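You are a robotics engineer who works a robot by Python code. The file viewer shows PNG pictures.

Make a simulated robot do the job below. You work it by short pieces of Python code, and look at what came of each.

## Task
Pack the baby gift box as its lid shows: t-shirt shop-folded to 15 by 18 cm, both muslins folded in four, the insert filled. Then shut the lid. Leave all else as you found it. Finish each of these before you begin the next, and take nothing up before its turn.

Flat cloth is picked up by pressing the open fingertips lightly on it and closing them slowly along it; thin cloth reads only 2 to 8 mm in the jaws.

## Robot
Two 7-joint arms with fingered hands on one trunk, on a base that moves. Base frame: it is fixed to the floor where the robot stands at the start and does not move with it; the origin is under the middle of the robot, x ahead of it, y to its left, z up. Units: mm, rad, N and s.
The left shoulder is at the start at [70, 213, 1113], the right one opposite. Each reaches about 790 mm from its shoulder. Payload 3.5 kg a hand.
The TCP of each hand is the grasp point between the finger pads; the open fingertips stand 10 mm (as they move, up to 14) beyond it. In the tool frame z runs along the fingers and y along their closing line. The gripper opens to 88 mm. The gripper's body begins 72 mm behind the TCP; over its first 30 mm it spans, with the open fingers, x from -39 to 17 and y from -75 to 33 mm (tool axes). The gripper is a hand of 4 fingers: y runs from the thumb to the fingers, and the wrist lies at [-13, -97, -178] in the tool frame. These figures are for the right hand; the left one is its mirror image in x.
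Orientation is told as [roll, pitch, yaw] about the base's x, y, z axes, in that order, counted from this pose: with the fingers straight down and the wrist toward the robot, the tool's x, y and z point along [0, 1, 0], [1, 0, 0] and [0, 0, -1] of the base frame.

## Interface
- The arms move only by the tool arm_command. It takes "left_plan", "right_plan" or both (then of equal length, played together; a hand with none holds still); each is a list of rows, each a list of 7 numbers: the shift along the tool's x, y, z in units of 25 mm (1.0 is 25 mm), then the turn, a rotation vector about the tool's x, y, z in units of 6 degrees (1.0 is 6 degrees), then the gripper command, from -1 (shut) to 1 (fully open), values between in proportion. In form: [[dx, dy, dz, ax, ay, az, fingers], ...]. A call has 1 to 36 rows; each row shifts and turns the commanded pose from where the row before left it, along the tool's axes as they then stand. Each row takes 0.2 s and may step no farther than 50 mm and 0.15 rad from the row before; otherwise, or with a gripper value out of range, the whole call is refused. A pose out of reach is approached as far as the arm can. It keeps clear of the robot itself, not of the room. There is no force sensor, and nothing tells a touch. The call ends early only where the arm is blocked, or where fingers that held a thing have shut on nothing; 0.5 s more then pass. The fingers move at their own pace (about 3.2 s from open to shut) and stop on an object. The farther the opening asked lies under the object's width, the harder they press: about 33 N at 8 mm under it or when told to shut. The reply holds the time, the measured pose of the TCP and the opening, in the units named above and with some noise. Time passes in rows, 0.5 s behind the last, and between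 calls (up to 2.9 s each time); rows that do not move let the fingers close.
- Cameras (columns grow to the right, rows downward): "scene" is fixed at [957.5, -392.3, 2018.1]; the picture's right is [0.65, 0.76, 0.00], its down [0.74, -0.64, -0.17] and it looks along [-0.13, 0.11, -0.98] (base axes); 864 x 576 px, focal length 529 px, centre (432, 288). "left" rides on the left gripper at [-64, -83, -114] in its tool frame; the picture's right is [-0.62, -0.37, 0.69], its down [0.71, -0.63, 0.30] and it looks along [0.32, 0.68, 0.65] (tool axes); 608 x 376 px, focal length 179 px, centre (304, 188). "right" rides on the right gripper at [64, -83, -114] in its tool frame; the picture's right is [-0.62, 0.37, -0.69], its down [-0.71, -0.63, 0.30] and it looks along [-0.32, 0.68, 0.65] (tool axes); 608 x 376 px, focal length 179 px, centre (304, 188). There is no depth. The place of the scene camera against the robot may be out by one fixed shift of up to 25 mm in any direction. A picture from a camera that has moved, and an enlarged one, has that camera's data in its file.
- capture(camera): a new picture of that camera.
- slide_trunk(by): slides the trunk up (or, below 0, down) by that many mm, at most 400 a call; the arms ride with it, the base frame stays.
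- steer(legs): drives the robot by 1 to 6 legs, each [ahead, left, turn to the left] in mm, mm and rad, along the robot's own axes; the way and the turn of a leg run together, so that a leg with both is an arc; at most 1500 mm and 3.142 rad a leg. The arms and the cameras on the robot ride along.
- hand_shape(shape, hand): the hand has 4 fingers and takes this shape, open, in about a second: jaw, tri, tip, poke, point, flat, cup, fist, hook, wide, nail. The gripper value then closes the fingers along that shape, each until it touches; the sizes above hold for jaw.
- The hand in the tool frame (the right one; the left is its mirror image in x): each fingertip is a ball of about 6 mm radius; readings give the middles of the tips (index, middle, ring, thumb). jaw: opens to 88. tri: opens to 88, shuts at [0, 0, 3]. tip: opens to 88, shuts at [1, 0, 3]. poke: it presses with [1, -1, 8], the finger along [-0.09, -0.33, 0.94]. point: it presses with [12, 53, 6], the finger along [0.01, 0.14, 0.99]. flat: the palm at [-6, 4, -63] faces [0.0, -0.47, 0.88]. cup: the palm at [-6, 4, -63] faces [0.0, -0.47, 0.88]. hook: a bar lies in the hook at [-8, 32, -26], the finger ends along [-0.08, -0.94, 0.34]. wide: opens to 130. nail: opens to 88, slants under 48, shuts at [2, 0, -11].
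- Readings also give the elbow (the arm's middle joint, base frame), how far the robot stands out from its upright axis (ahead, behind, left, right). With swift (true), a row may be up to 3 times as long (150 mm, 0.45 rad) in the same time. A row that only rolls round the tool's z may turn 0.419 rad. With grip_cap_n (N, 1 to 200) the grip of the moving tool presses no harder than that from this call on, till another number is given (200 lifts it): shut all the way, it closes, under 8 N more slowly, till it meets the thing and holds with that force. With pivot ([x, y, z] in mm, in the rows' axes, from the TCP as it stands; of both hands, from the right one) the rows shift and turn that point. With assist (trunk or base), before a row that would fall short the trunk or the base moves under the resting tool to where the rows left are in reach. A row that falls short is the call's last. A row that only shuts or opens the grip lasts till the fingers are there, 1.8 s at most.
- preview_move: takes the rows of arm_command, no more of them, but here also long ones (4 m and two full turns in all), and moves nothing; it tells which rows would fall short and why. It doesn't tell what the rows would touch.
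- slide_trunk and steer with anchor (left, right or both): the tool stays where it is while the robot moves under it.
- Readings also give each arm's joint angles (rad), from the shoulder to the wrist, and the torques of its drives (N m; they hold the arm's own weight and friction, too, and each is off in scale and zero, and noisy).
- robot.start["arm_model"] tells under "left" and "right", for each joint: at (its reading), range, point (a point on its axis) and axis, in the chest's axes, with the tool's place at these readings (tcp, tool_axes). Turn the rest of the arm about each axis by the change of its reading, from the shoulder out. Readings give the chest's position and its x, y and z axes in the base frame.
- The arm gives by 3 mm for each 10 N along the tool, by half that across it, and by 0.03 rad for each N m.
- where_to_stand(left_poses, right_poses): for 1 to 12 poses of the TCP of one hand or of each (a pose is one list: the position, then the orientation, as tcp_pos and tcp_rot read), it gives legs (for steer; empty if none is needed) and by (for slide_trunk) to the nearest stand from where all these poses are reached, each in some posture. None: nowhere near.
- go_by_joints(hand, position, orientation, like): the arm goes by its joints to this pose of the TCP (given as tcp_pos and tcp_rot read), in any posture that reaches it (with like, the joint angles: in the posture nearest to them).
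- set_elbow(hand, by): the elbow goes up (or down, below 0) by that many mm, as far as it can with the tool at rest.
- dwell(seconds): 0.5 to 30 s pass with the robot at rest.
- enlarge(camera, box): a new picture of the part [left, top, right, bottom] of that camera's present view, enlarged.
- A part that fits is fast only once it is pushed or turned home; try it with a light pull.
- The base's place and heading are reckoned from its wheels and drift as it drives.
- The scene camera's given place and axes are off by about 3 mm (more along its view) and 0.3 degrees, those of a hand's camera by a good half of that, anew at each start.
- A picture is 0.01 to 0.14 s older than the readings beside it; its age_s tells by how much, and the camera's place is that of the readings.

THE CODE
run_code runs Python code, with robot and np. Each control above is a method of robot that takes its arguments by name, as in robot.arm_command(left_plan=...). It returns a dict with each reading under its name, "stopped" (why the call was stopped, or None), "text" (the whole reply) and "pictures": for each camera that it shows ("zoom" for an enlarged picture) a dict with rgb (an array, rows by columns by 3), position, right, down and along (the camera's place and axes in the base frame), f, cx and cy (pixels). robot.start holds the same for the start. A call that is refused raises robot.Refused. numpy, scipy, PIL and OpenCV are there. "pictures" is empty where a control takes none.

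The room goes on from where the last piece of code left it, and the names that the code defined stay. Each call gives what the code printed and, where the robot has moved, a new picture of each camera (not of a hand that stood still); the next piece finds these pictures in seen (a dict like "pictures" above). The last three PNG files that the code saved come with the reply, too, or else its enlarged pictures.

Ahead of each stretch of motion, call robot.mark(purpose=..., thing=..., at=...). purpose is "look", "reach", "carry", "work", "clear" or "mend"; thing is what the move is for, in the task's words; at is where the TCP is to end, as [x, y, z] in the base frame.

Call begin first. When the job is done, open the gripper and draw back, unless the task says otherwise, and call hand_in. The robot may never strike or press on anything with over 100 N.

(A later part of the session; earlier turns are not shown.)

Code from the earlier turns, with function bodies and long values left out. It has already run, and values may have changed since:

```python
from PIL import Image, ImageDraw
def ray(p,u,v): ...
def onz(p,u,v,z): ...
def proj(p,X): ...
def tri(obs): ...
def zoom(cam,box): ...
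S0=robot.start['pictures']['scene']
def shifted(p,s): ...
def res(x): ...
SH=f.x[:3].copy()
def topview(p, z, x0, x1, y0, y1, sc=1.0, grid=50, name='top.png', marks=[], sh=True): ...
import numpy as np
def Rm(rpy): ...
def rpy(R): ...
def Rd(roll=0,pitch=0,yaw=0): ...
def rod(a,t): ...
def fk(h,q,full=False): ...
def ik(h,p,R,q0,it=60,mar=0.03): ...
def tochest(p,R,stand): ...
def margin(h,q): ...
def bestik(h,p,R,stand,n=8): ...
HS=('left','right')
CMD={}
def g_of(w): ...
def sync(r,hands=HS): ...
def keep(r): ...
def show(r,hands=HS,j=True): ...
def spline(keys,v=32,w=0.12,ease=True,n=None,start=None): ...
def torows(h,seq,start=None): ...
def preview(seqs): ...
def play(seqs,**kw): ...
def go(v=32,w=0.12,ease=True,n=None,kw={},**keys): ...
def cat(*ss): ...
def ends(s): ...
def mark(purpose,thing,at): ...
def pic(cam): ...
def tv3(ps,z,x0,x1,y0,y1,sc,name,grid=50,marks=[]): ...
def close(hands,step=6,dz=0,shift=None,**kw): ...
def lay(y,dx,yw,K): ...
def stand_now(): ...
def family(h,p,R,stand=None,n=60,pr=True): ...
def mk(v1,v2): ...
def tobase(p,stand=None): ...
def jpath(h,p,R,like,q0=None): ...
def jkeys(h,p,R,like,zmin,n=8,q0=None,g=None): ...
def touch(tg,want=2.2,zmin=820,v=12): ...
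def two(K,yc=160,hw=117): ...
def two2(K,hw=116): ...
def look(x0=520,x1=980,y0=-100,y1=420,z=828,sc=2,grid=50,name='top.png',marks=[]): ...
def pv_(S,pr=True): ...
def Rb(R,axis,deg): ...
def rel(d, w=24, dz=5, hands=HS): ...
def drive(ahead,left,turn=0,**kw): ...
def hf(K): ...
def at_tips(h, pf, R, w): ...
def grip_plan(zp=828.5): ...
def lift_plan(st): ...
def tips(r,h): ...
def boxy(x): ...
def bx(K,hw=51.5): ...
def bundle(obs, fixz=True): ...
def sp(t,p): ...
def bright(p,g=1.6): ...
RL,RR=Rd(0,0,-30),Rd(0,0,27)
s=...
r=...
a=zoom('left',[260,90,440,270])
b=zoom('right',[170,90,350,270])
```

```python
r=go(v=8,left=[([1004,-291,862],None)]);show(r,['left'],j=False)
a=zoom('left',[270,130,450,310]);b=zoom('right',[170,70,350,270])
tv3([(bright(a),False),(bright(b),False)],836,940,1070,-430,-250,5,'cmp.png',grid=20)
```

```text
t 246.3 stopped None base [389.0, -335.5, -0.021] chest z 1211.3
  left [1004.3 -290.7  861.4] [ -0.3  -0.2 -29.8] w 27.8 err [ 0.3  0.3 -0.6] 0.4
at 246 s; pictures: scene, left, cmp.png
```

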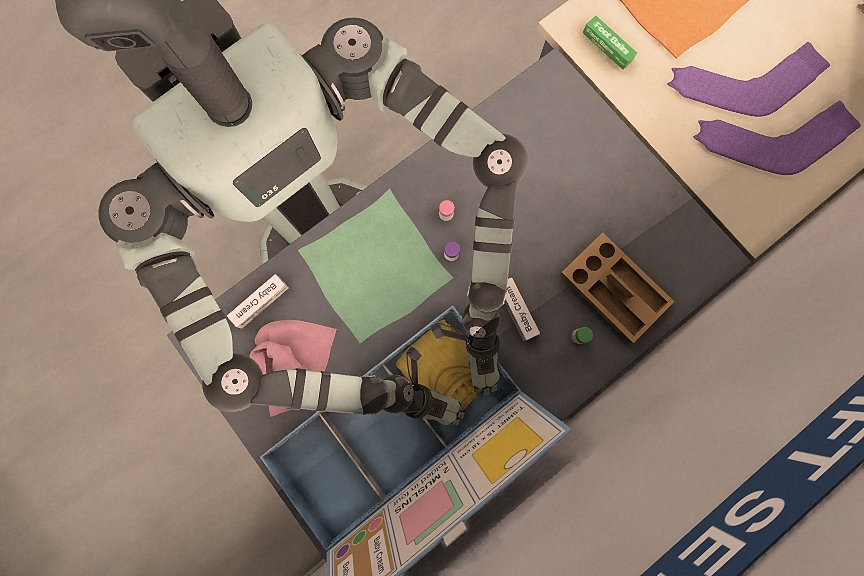

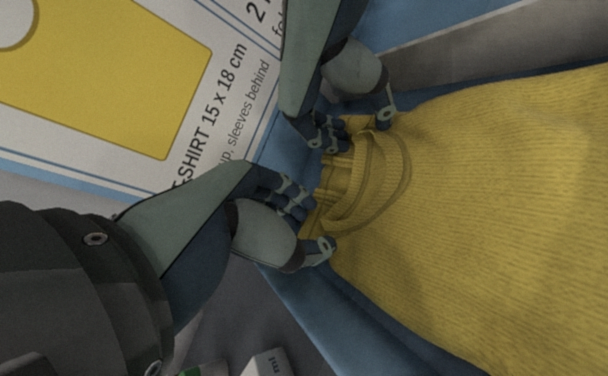

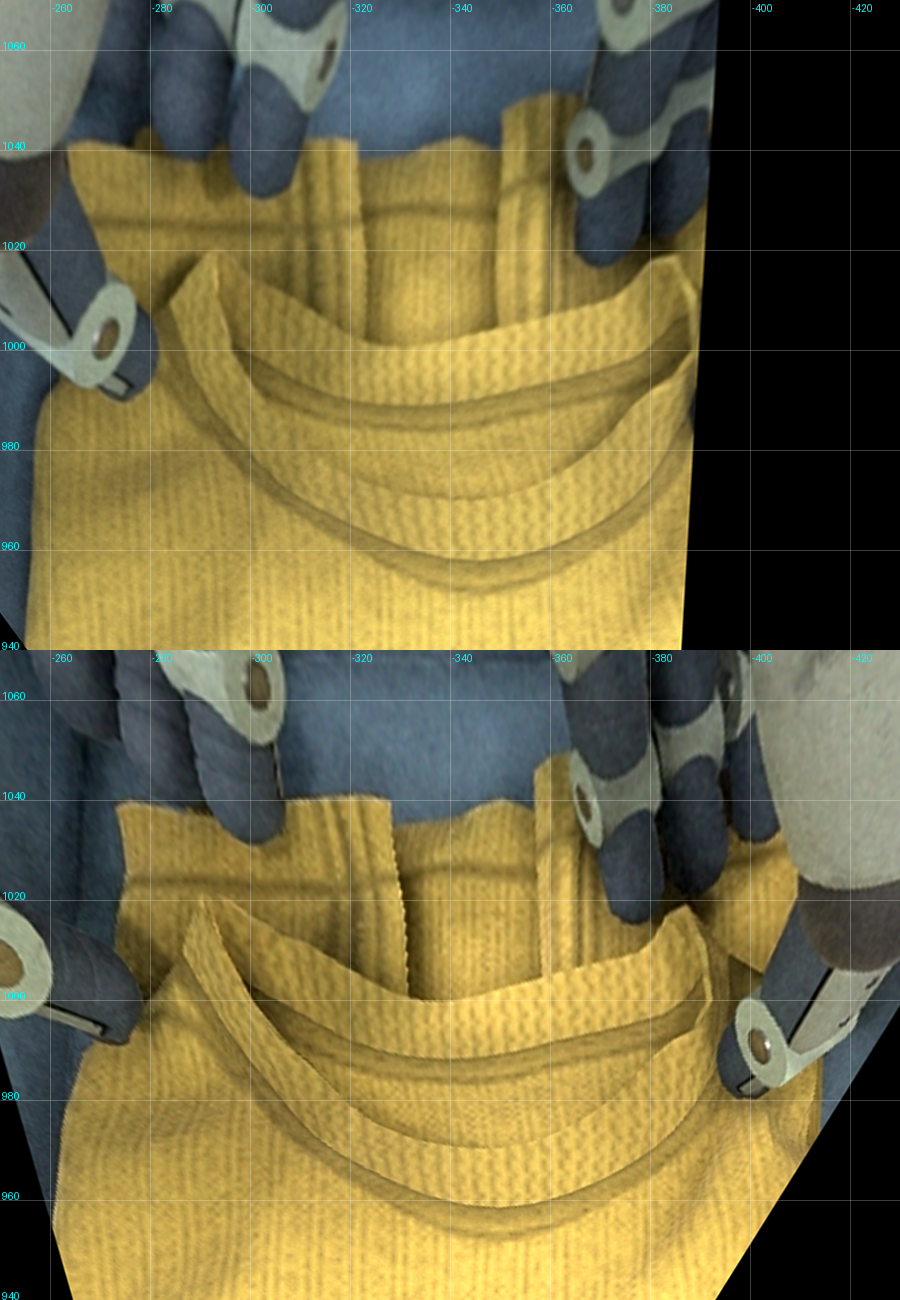

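```python
RL,RR=Rd(0,-2,-30),Rd(0,-2,27)
r=go(v=8,left=[([1002,-292,852],RL),([1002,-292,841.8],RL)],right=[([1006.5,-391.5,839.8],RR),([1006.5,-391.5,840.8],RR)]);show(r,j=False)
r=close(HS,step=5,shift=dict(left=[6,-3.5,0],right=[6,3,0]));show(r,j=False);print(r['left_fingertips'],r['right_fingertips'])
a=zoom('left',[260,90,440,270]);b=zoom('right',[170,90,350,270]);Image.fromarray(np.hstack([bright(a)['rgb'],bright(b)['rgb']])).save('lr.png')
```

```text
t 247.6 stopped None base [389.0, -335.4, -0.021] chest z 1211.4
  left [1001.9 -291.9  842. ] [ -0.1  -1.9 -30. ] w 27.8 err [-0.1  0.1  0.2] 0.2
  right [1006.4 -391.   841.2] [-0.1 -1.7 27. ] w 28.1 err [-0.1  0.5  0.4] 0.3
t 249.4 stopped None base [389.0, -335.5, -0.021] chest z 1211.4
  left [1008.4 -295.2  842. ] [ -0.2  -1.9 -30. ] w 2.3 err [0.4 0.3 0.2] 0.3
  right [1011.3 -387.7  841.3] [-0.1 -1.7 27. ] w 0.0 err [-1.2  0.8  0.5] 0.3
[[-6.3, 10.4, 3.9], [8.5, -2.2, -1.9], [22.6, 3.8, 1.4], [-1.8, 3.0, -2.1]] [[7.0, 3.3, 4.6], [-9.8, 0.8, 4.8], [-22.8, -0.9, 0.8], [-0.9, 13.2, -3.1]]
at 251 s; pictures: scene, right, left, lr.png
```

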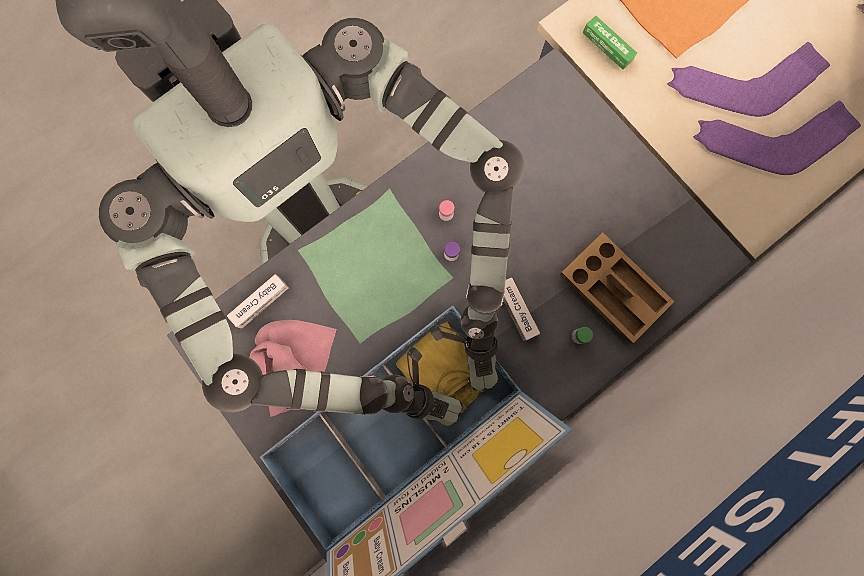

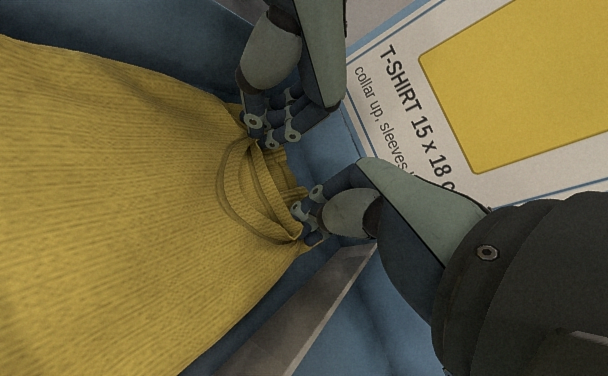

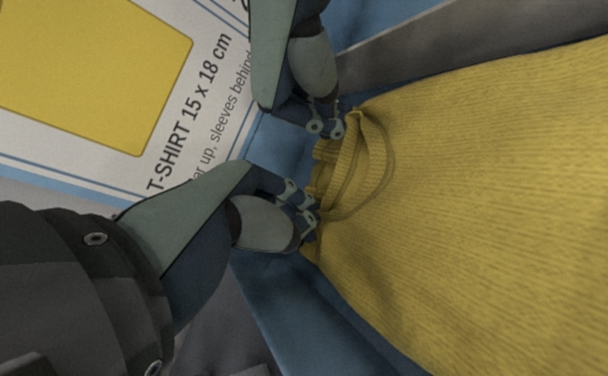

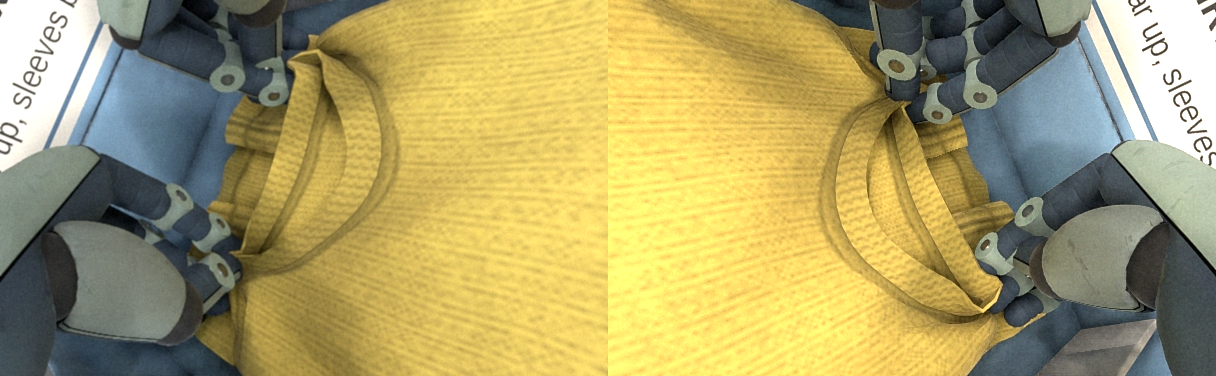

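```python
mark('mend','t-shirt',[1006,-392,862])
r=go(v=10,right=[([1013,-388,862],None)]);r=play({'right':[(*CMD['right'],g_of(28))]});show(r,j=False)
a=zoom('left',[270,70,450,270]);b=zoom('right',[170,110,350,300])
tv3([(bright(a),False),(bright(b),False)],838,940,1070,-430,-250,5,'cmp.png',grid=20)
```

```text
t 253.9 stopped None base [389.0, -335.4, -0.021] chest z 1211.4
  left [1008.3 -295.2  842. ] [ -0.2  -1.9 -30.1] w 0.0 err [0.3 0.3 0.2] 0.3
  right [1012.3 -387.   861.7] [-0.1 -1.7 27. ] w 28.6 err [-0.7  1.  -0.3] 0.3
at 254 s; pictures: scene, right, cmp.png
```

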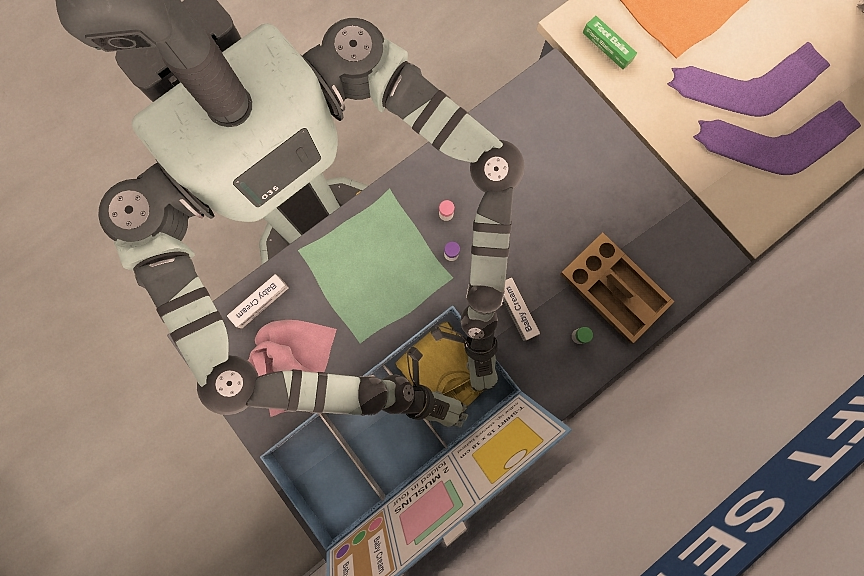

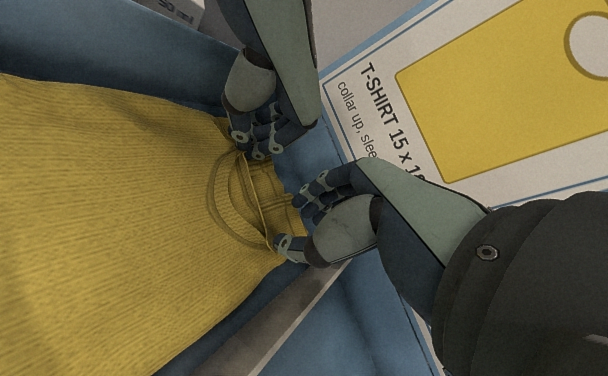

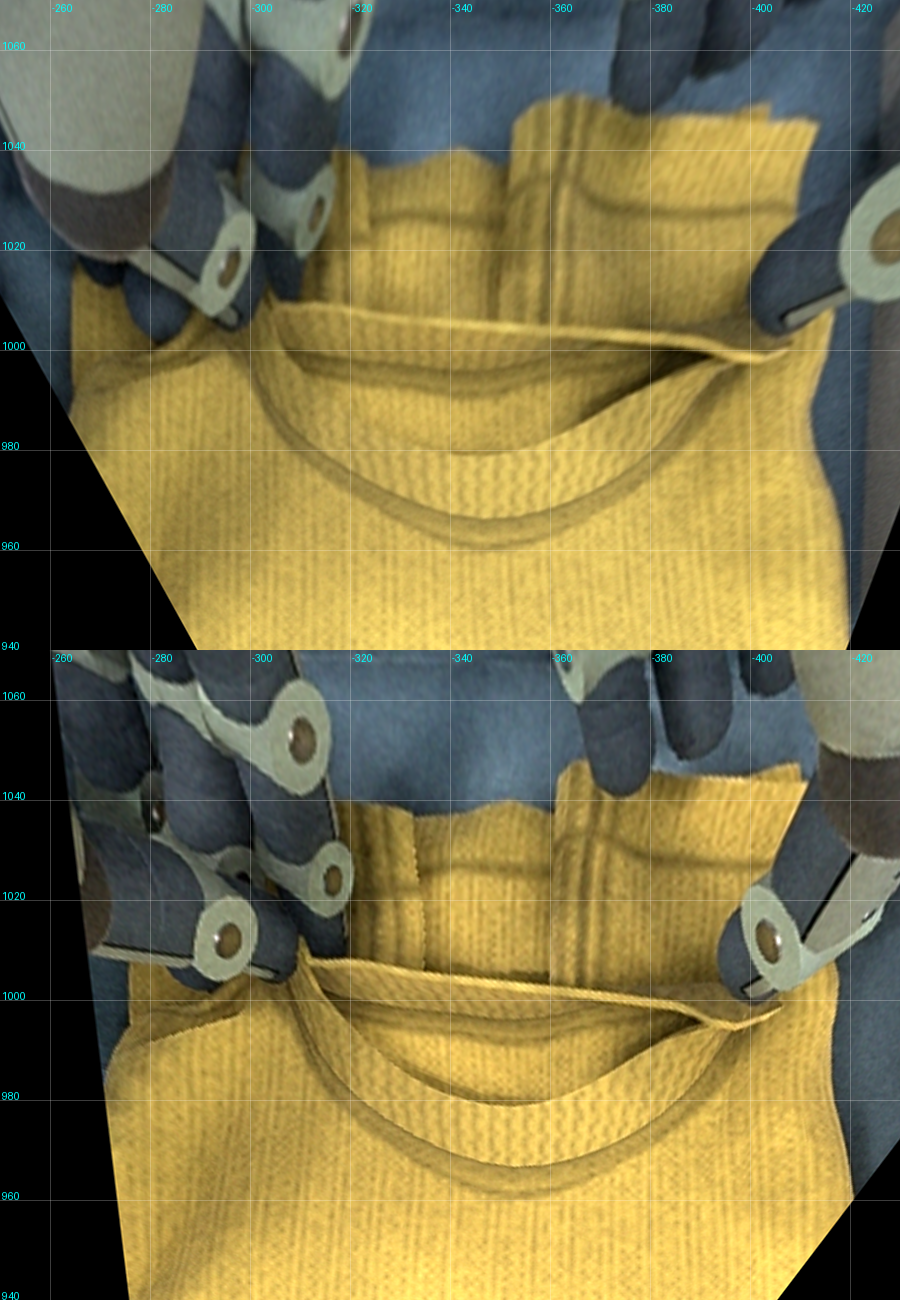

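```python
r=go(v=10,right=[([1016,-388,874],None),([1002,-392,874],None)]);show(r,j=False)
a=zoom('left',[270,70,450,270]);b=zoom('right',[170,110,350,300])
tv3([(bright(a),False),(bright(b),False)],840,940,1070,-430,-250,5,'cmp.png',grid=20)
```

```text
t 255.4 stopped None base [389.0, -335.5, -0.021] chest z 1211.4
  left [1008.3 -295.2  842. ] [ -0.2  -1.9 -30.1] w 0.0 err [0.3 0.3 0.2] 0.3
  right [1001.6 -390.9  874.3] [-0.1 -1.8 26.9] w 28.9 err [-0.4  1.1  0.3] 0.3
at 255 s; pictures: scene, right, cmp.png
```

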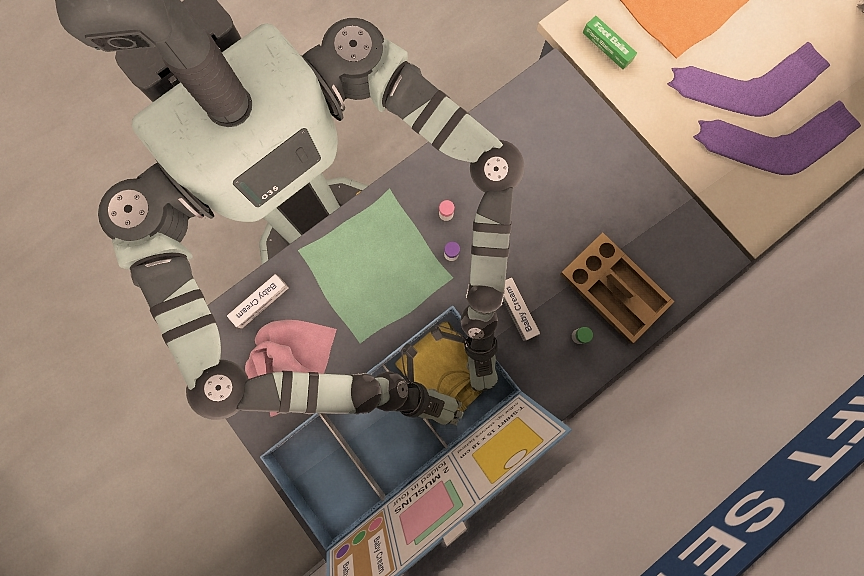

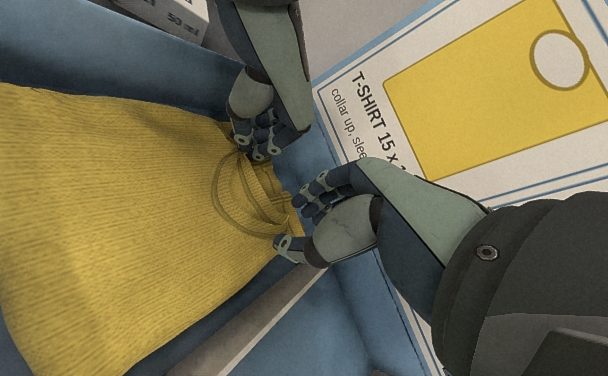

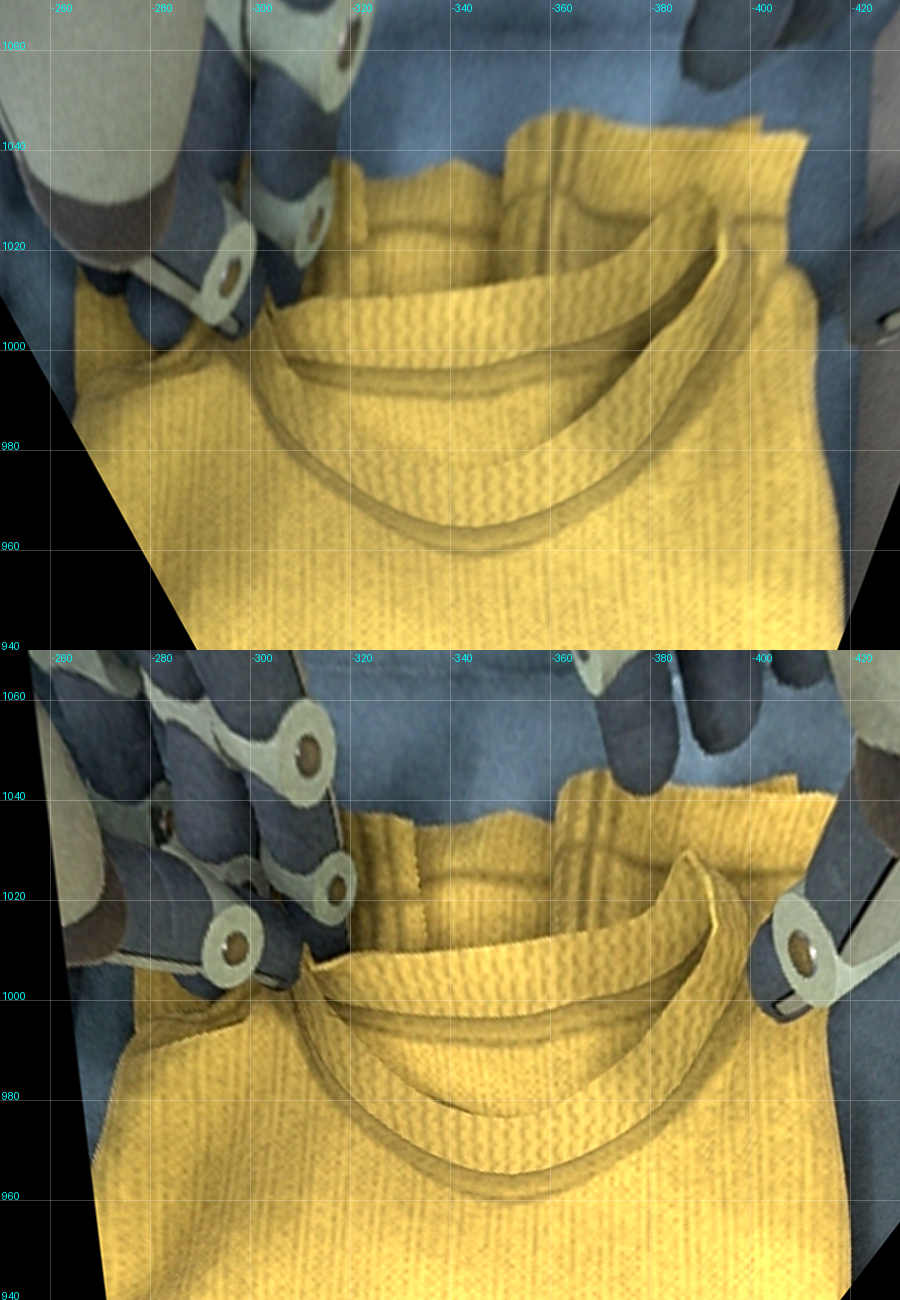

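```python
RR=Rd(0,-3,27)
r=go(v=10,right=[([1013,-387,862],RR),([1013.5,-387.5,840],RR)]);show(r,j=False)
r=close(['right'],step=5);show(r,j=False);print(r['right_fingertips'])
a=zoom('left',[260,90,440,270]);b=zoom('right',[170,90,350,270]);Image.fromarray(np.hstack([bright(a)['rgb'],bright(b)['rgb']])).save('lr.png')
```

```text
t 257.0 stopped None base [388.9, -335.4, -0.021] chest z 1212.9
  left [1008.1 -295.2  842.1] [ -0.2  -1.9 -30. ] w 0.0 err [0.1 0.3 0.3] 0.2
  right [1012.9 -386.4  841.2] [-0.1 -2.7 27. ] w 29.2 err [-0.6  1.1  1.2] 0.3
t 259.7 stopped None base [389.0, -335.4, -0.021] chest z 1212.6
  left [1008.4 -295.8  841.6] [ -0.2  -1.9 -30.1] w 0.0 err [ 0.4 -0.3 -0.2] 0.2
  right [1012.7 -386.4  840.3] [ 0.1 -3.1 27. ] w 0.0 err [-0.8  1.1  0.3] 0.1
[[6.2, 3.4, 3.9], [-9.6, 1.3, 4.3], [-23.0, -1.1, 0.3], [-1.4, -1.5, 3.5]]
at 261 s; pictures: scene, right, lr.png
```

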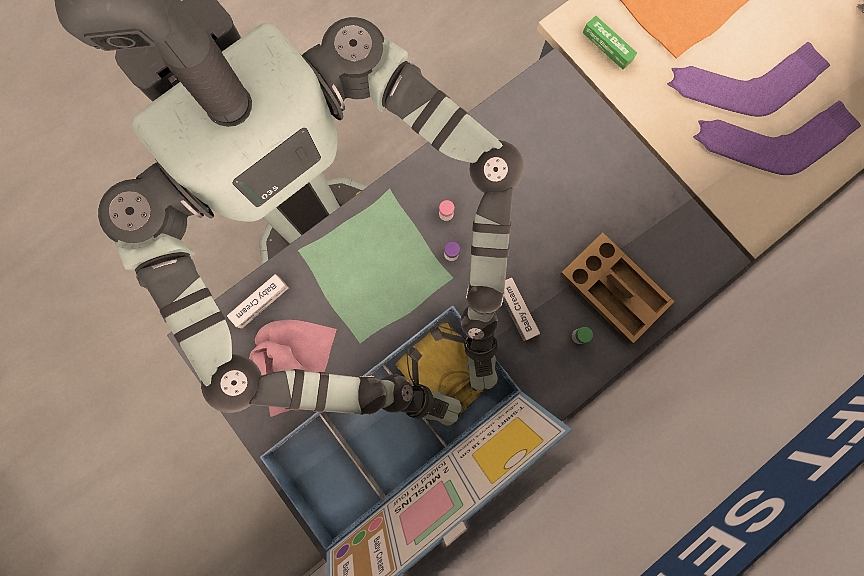

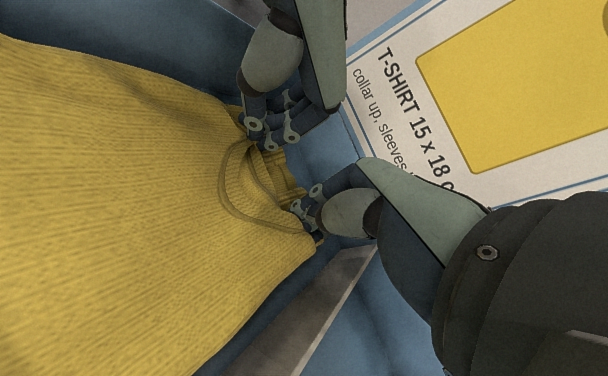

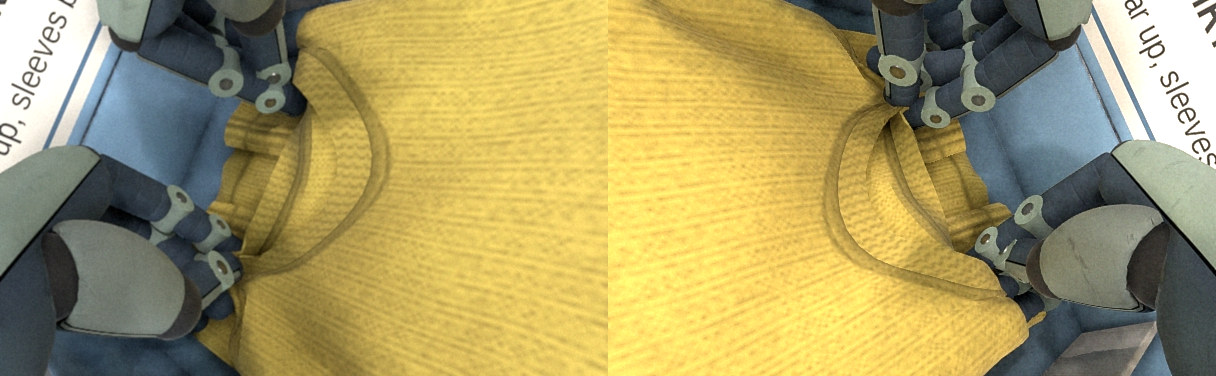

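```python
RR=Rd(0,8,27)
r=go(v=10,right=[([1024,-383,850],None,g_of(8)),([1026,-382,872],RR,g_of(28))]);r=play({'right':[(*CMD['right'],g_of(32))]});show(r,j=False)
a=zoom('left',[270,70,450,270]);b=zoom('right',[150,130,330,320]);c=zoom('scene',[400,320,520,440])
tv3([(bright(a),False),(bright(b),False)],840,940,1070,-430,-250,5,'cmp.png',grid=20)
Image.fromarray(np.hstack([bright(a)['rgb'],bright(b)['rgb']])).save('lr.png')
```

```text
t 265.6 stopped None base [389.0, -335.4, -0.021] chest z 1212.6
  left [1008.3 -295.4  841.7] [ -0.2  -1.9 -30.1] w 0.0 err [ 0.3  0.1 -0.1] 0.2
  right [1026.  -380.5  872.6] [ 0.1  8.  26.9] w 31.9 err [-0.   1.5  0.6] 0.2
at 266 s; pictures: scene, right, cmp.png, lr.png
```

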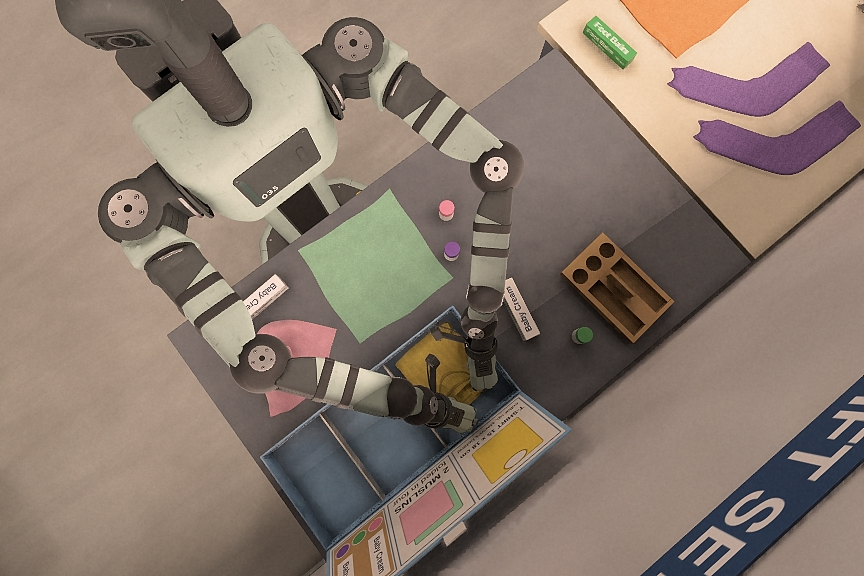

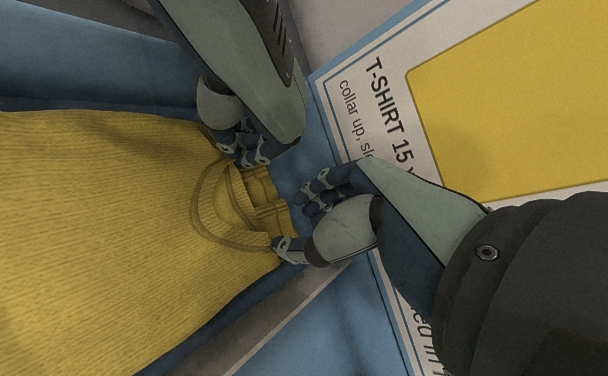

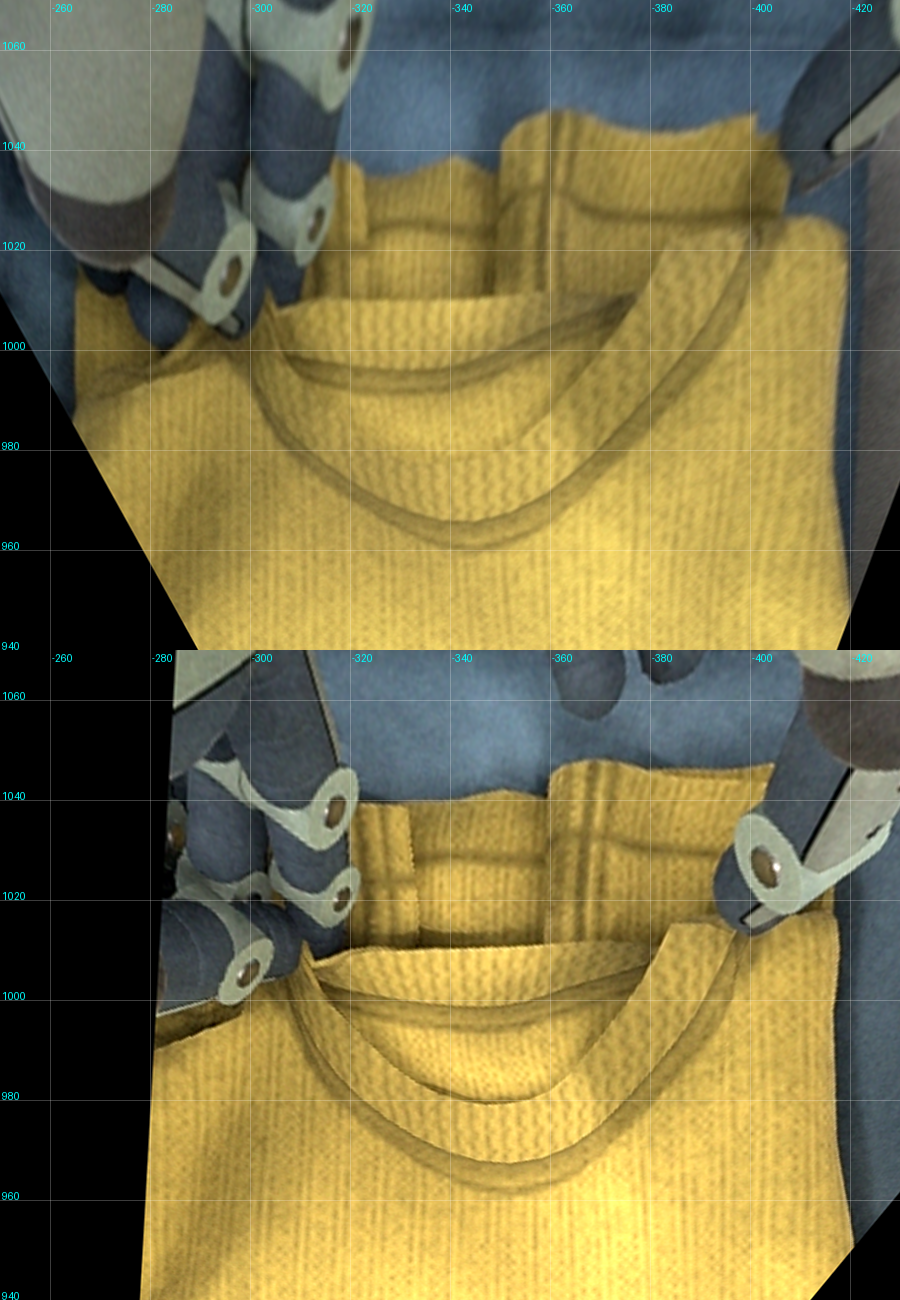

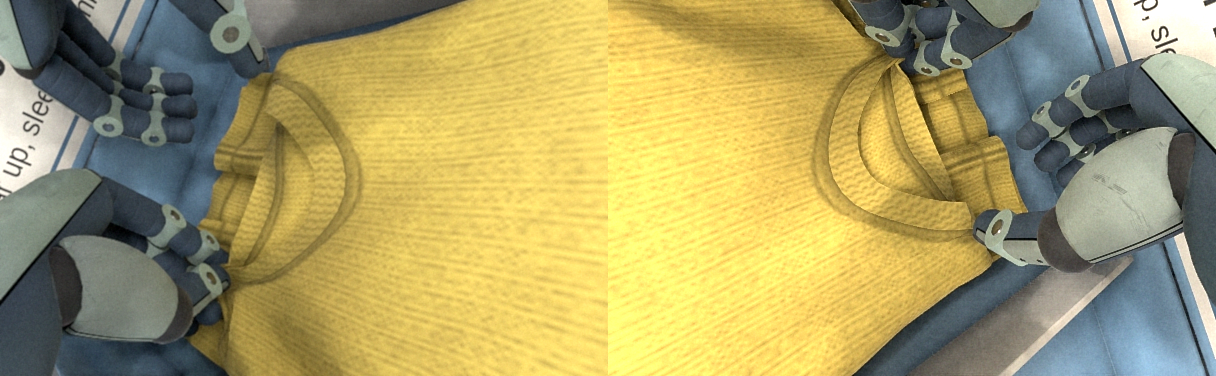

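```python
RR=Rd(0,-6,27)
def at_thumb(pt,R,w): return (np.array(pt,float)-R@np.array([0,-(w/2+6),2.0]),R,g_of(w))
pt=[987,-396.5,835.5]
r=go(v=12,right=[at_thumb([989,-396,862],RR,28),at_thumb(pt,RR,28)]);show(r,j=False)
s=spline(dict(right=[at_thumb([989,-395.5,835],RR,0)]),n=7,ease=False);s['right']+=[s['right'][-1]]*2
r=play(s);show(r,j=False);print(r['right_fingertips'])
a=zoom('left',[260,90,440,270]);b=zoom('right',[170,90,350,270]);Image.fromarray(np.hstack([bright(a)['rgb'],bright(b)['rgb']])).save('lr.png')
```

```text
t 267.3 stopped None base [388.9, -335.4, -0.021] chest z 1212.0
  left [1008.1 -295.5  842.4] [ -0.1  -1.9 -30. ] w 0.0 err [0.1 0.  0.6] 0.2
  right [1004.5 -386.1  842. ] [ 0.  -5.9 27. ] w 28.9 err [-0.   1.5  2.4] 0.1
t 269.6 stopped None base [389.0, -335.4, -0.021] chest z 1212.0
  left [1008.3 -295.6  842. ] [ -0.2  -1.9 -30.1] w 0.0 err [ 0.3 -0.1  0.2] 0.2
  right [ 993.8 -391.7  838.8] [ 0.  -5.8 27.1] w 4.9 err [-0.3  1.2  1.2] 0.2
[[5.8, 11.4, 4.1], [-10.8, 7.6, 1.4], [-23.0, 4.9, 0.0], [1.9, 0.7, -1.8]]
at 270 s; pictures: scene, right, lr.png
```

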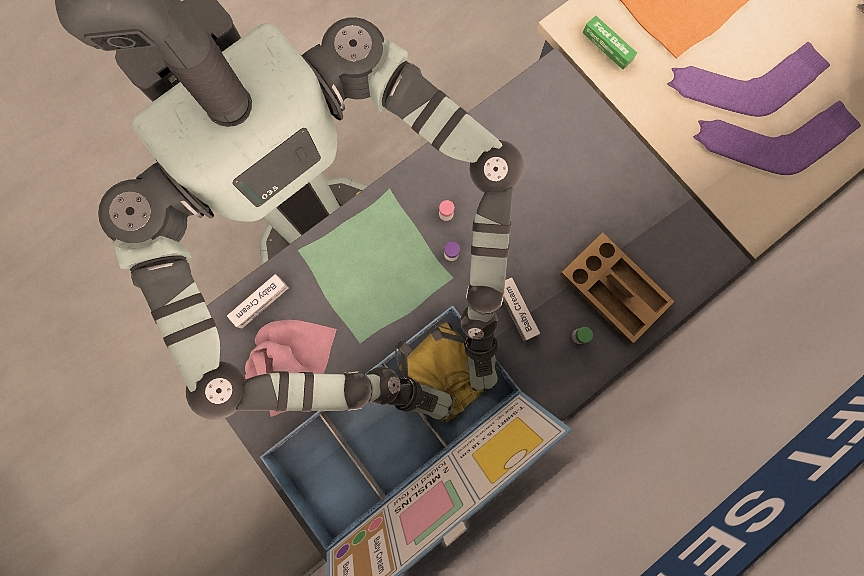

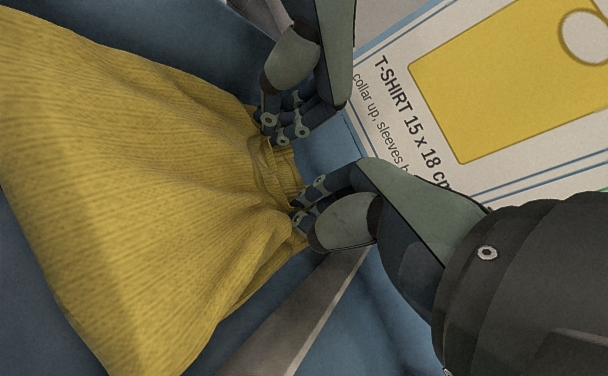

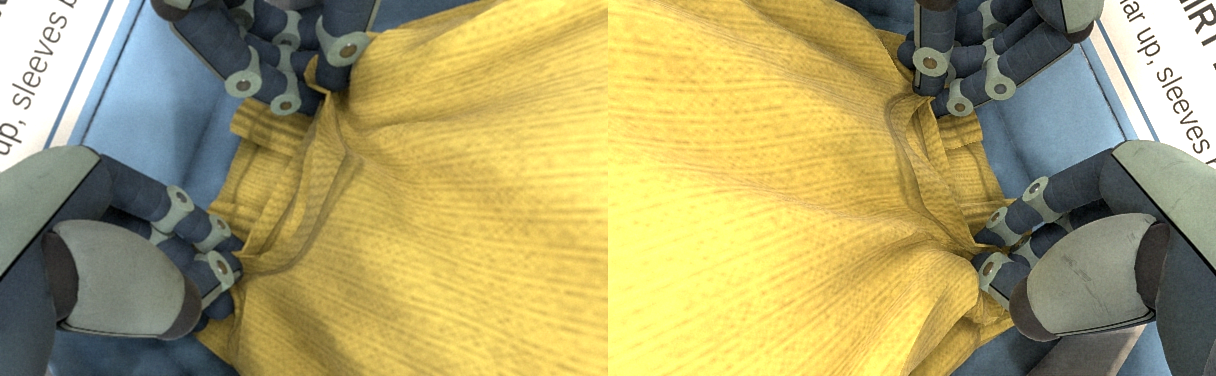

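```python
s=spline(dict(left=[([1012,-295,862],Rd(0,-8,-28)),([1036,-295,874],Rd(0,-18,-25)),([1054,-295,868],Rd(0,-25,-23))],right=[([998,-393,862],Rd(0,-10,26)),([1022,-396,874],Rd(0,-18,22)),([1040,-398,868],Rd(0,-25,19))]),v=8,w=0.06)
if pv_(s):
    mark('mend','t-shirt',ends(s)['left'][0]);r=play(s);show(r)
    Lp,Rp=pic('left'),pic('right');tv3([(bright(Lp),False),(bright(Rp),False)],840,850,1100,-470,-220,2.4,'cmp.png',grid=25)
```

```text
11 rows: every row is in reach
t 272.4 stopped None base [389.0, -335.5, -0.021] chest z 1210.4
  left [1054.3 -295.2  868.2] [ -0.1 -25.2 -23. ] w 0.0 err [ 0.3 -0.2  0.2] 0.2
     q [ 1.38  0.42  1.11  1.31 -0.03  0.48 -1.34] tq [14.17 -0.72  5.55 -0.56 -1.24  0.16 -0.22] elb [738.0, -32.1, 1145.0]
  right [1039.4 -397.1  868.7] [ -0.1 -24.6  19. ] w 2.3 err [-0.6  0.9  0.7] 0.4
     q [ 1.37  0.44  1.15  1.39  0.    0.58 -1.34] tq [14.7   0.46  5.9   0.07 -1.13  0.19  0.06] elb [724.9, -657.1, 1144.0]
at 273 s; pictures: scene, right, left, cmp.png
```

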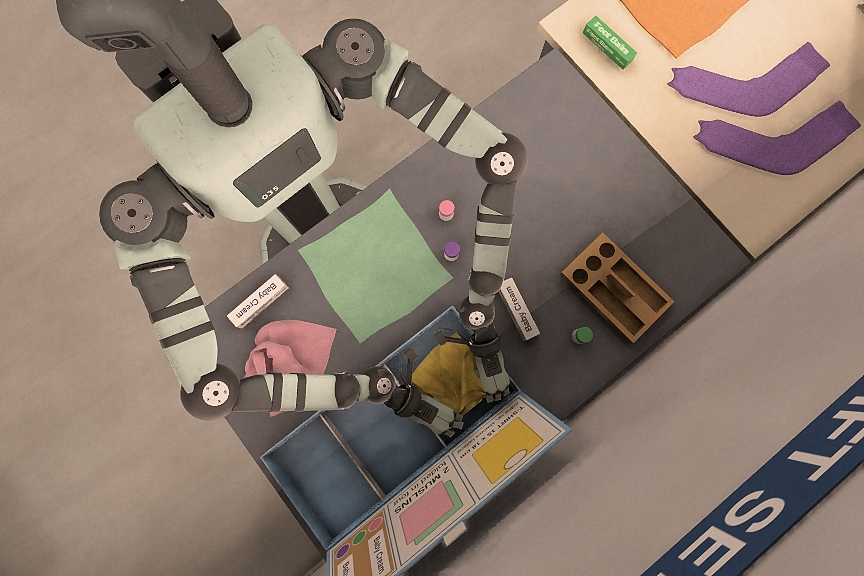

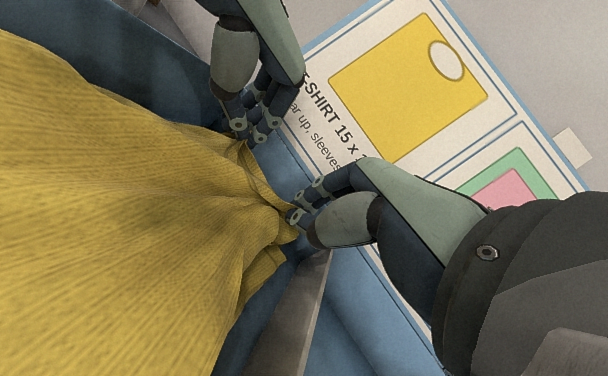

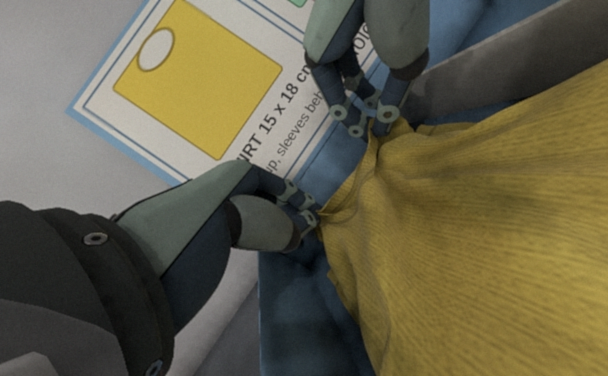

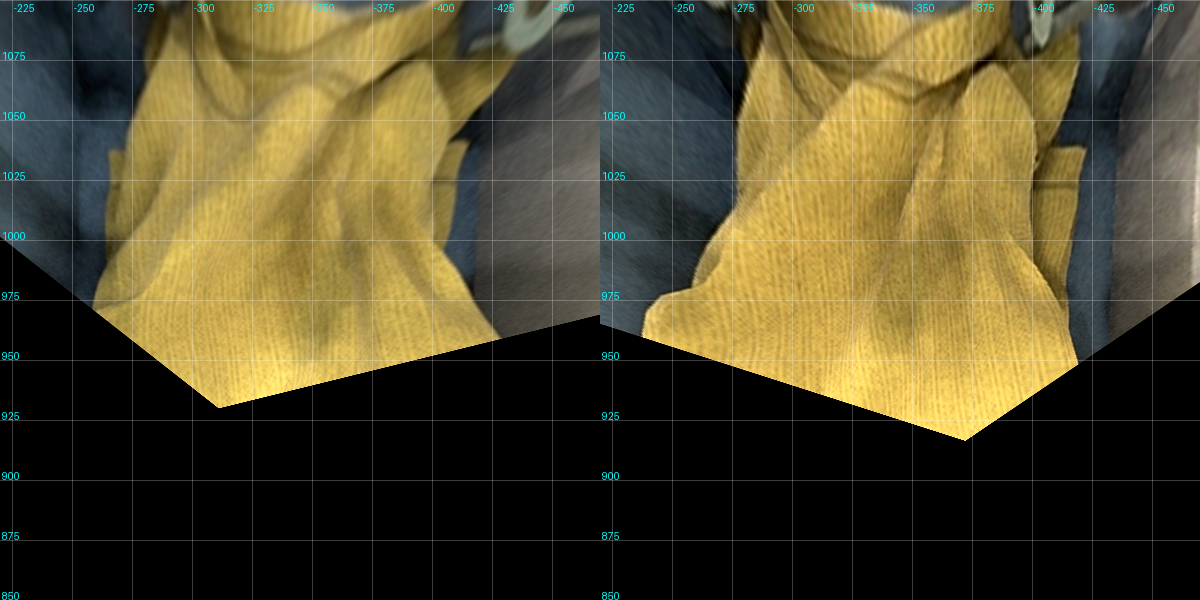

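```python
def look(x0=520,x1=980,y0=-100,y1=420,z=828,sc=2,grid=50,name='top.png',marks=[],g=1.0):
    C=proj(shifted(S0,SH),[[x,y,z] for x in(x0,x1) for y in(y0,y1)])
    box=[max(0,int(C[:,0].min())),max(0,int(C[:,1].min())),min(864,int(C[:,0].max())+1),min(576,int(C[:,1].max())+1)]
    a=zoom('scene',box);topview(bright(a,g),z,x0,x1,y0,y1,sc,grid,name,marks);return shifted(a,SH)
A=look(x0=840,x1=1120,y0=-490,y1=-210,sc=3.4,grid=25,z=845,g=1.4)
```

```text
at 273 s; pictures: top.png
```

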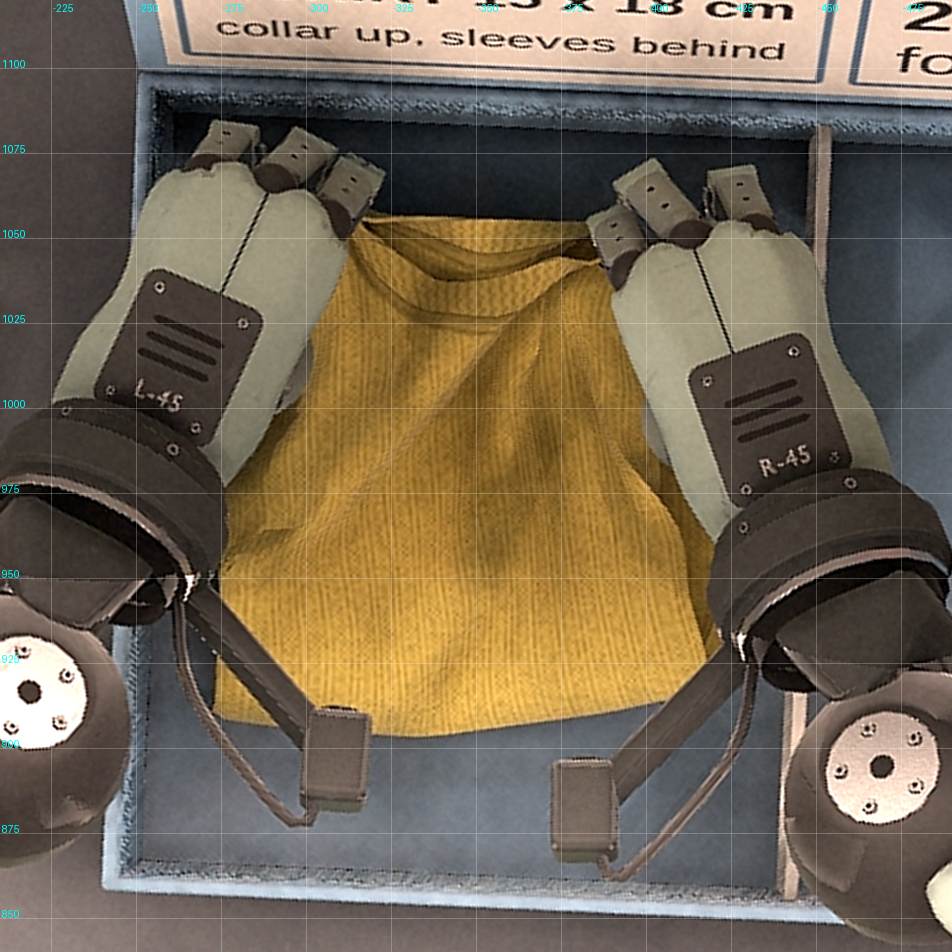

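```python
s=spline(dict(left=[([1057,-294,856],None)],right=[([1044,-398,856],None)]),v=6)
s0={h:[(s[h][-1][0],s[h][-1][1],g_of(18))] for h in HS}
s1=spline(dict(left=[([1050,-293,885],None),([960,-255,960],Rd(0,-10,-25),g_of(30)),([830,-215,965],Rd(0,0,-15))],right=[([1038,-399,885],None),([950,-420,960],Rd(0,-10,20),g_of(30)),([815,-425,965],Rd(0,0,10))]),v=30,start=ends(s0))
if pv_(cat(s,s0,s1)):
    r=play(s);mark('clear','t-shirt',ends(s1)['left'][0]);r=play(cat(s0,s1));show(r)
    A=look(x0=840,x1=1120,y0=-490,y1=-210,sc=3.4,grid=25,z=845,g=1.3)
```

```text
17 rows: every row is in reach
t 278.2 stopped None base [389.0, -335.5, -0.021] chest z 1210.3
  left [ 830.1 -215.6  965.1] [ -0.1  -0.2 -15.1] w 27.0 err [ 0.1 -0.6  0.1] 0.2
     q [ 1.83  0.74  1.26  2.31  1.14  0.57 -0.33] tq [10.62 -1.92  5.4  -0.65 -0.26  0.41 -0.21] elb [697.0, 51.9, 1263.0]
  right [ 814.4 -423.5  965.5] [-0.2 -0.2 10.1] w 29.4 err [-0.6  1.5  0.5] 0.3
     q [1.86 0.48 1.25 2.3  1.28 0.58 0.02] tq [11.09  0.1   5.02 -0.73  0.06  0.43  0.04] elb [720.0, -666.1, 1280.9]
at 278 s; pictures: scene, right, left, top.png
```

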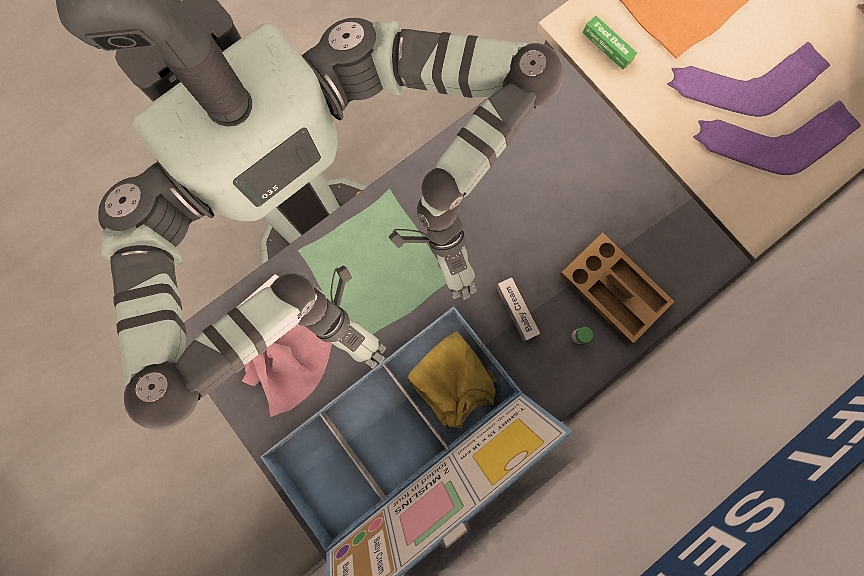

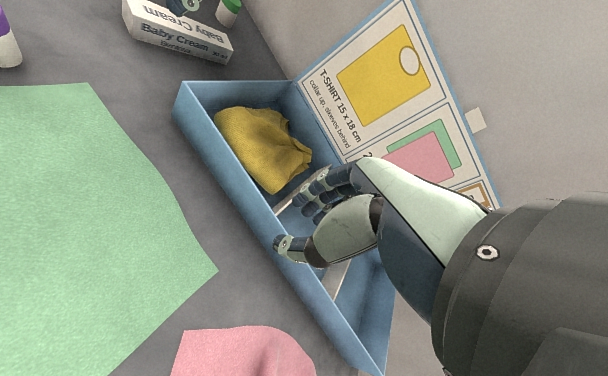

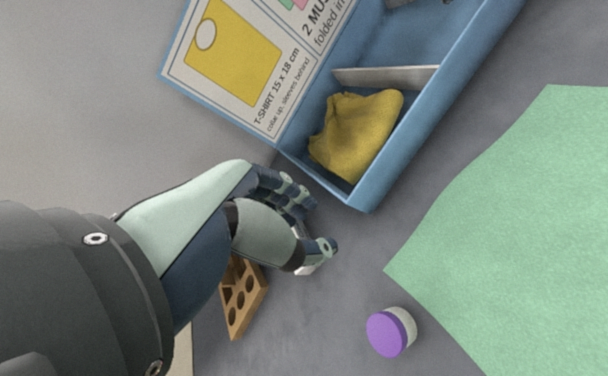

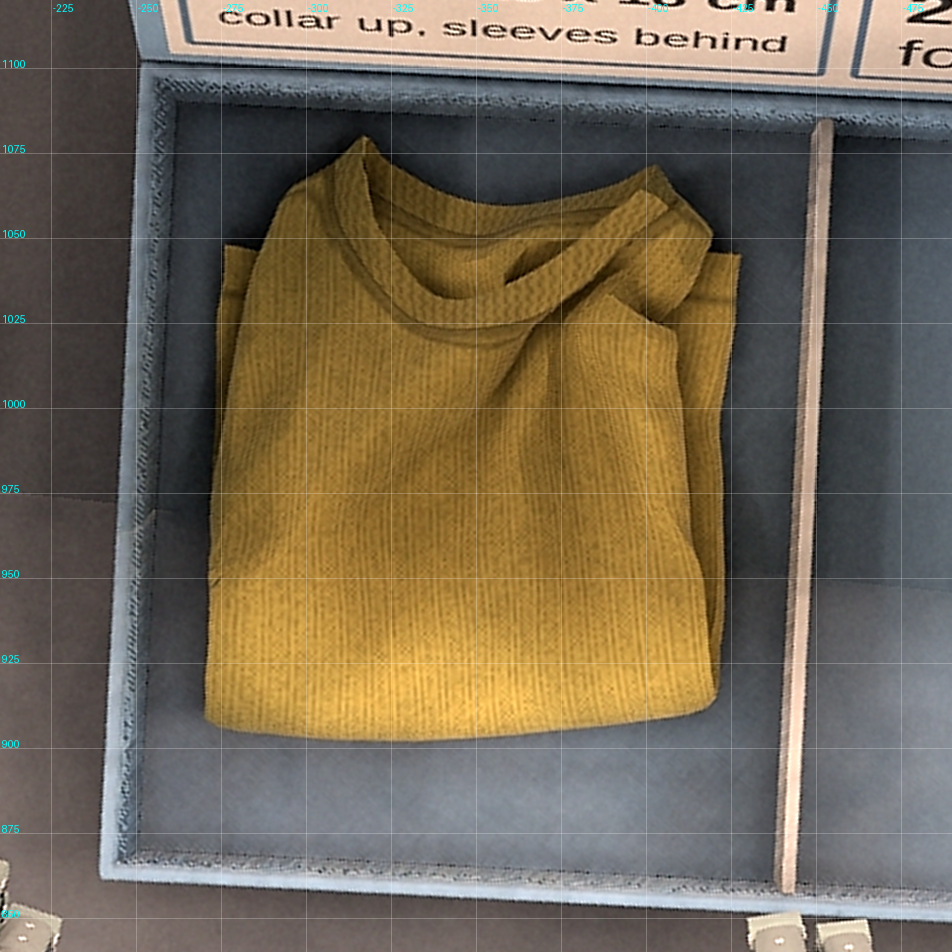

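```python
a=zoom('right',[195,85,335,215]);b=zoom('left',[290,70,430,200])
Image.fromarray(np.vstack([bright(a,1.3)['rgb'],bright(b,1.3)['rgb']])).resize((912,1128),Image.BICUBIC).save('lr.png')
```

```text
at 278 s; pictures: lr.png
```

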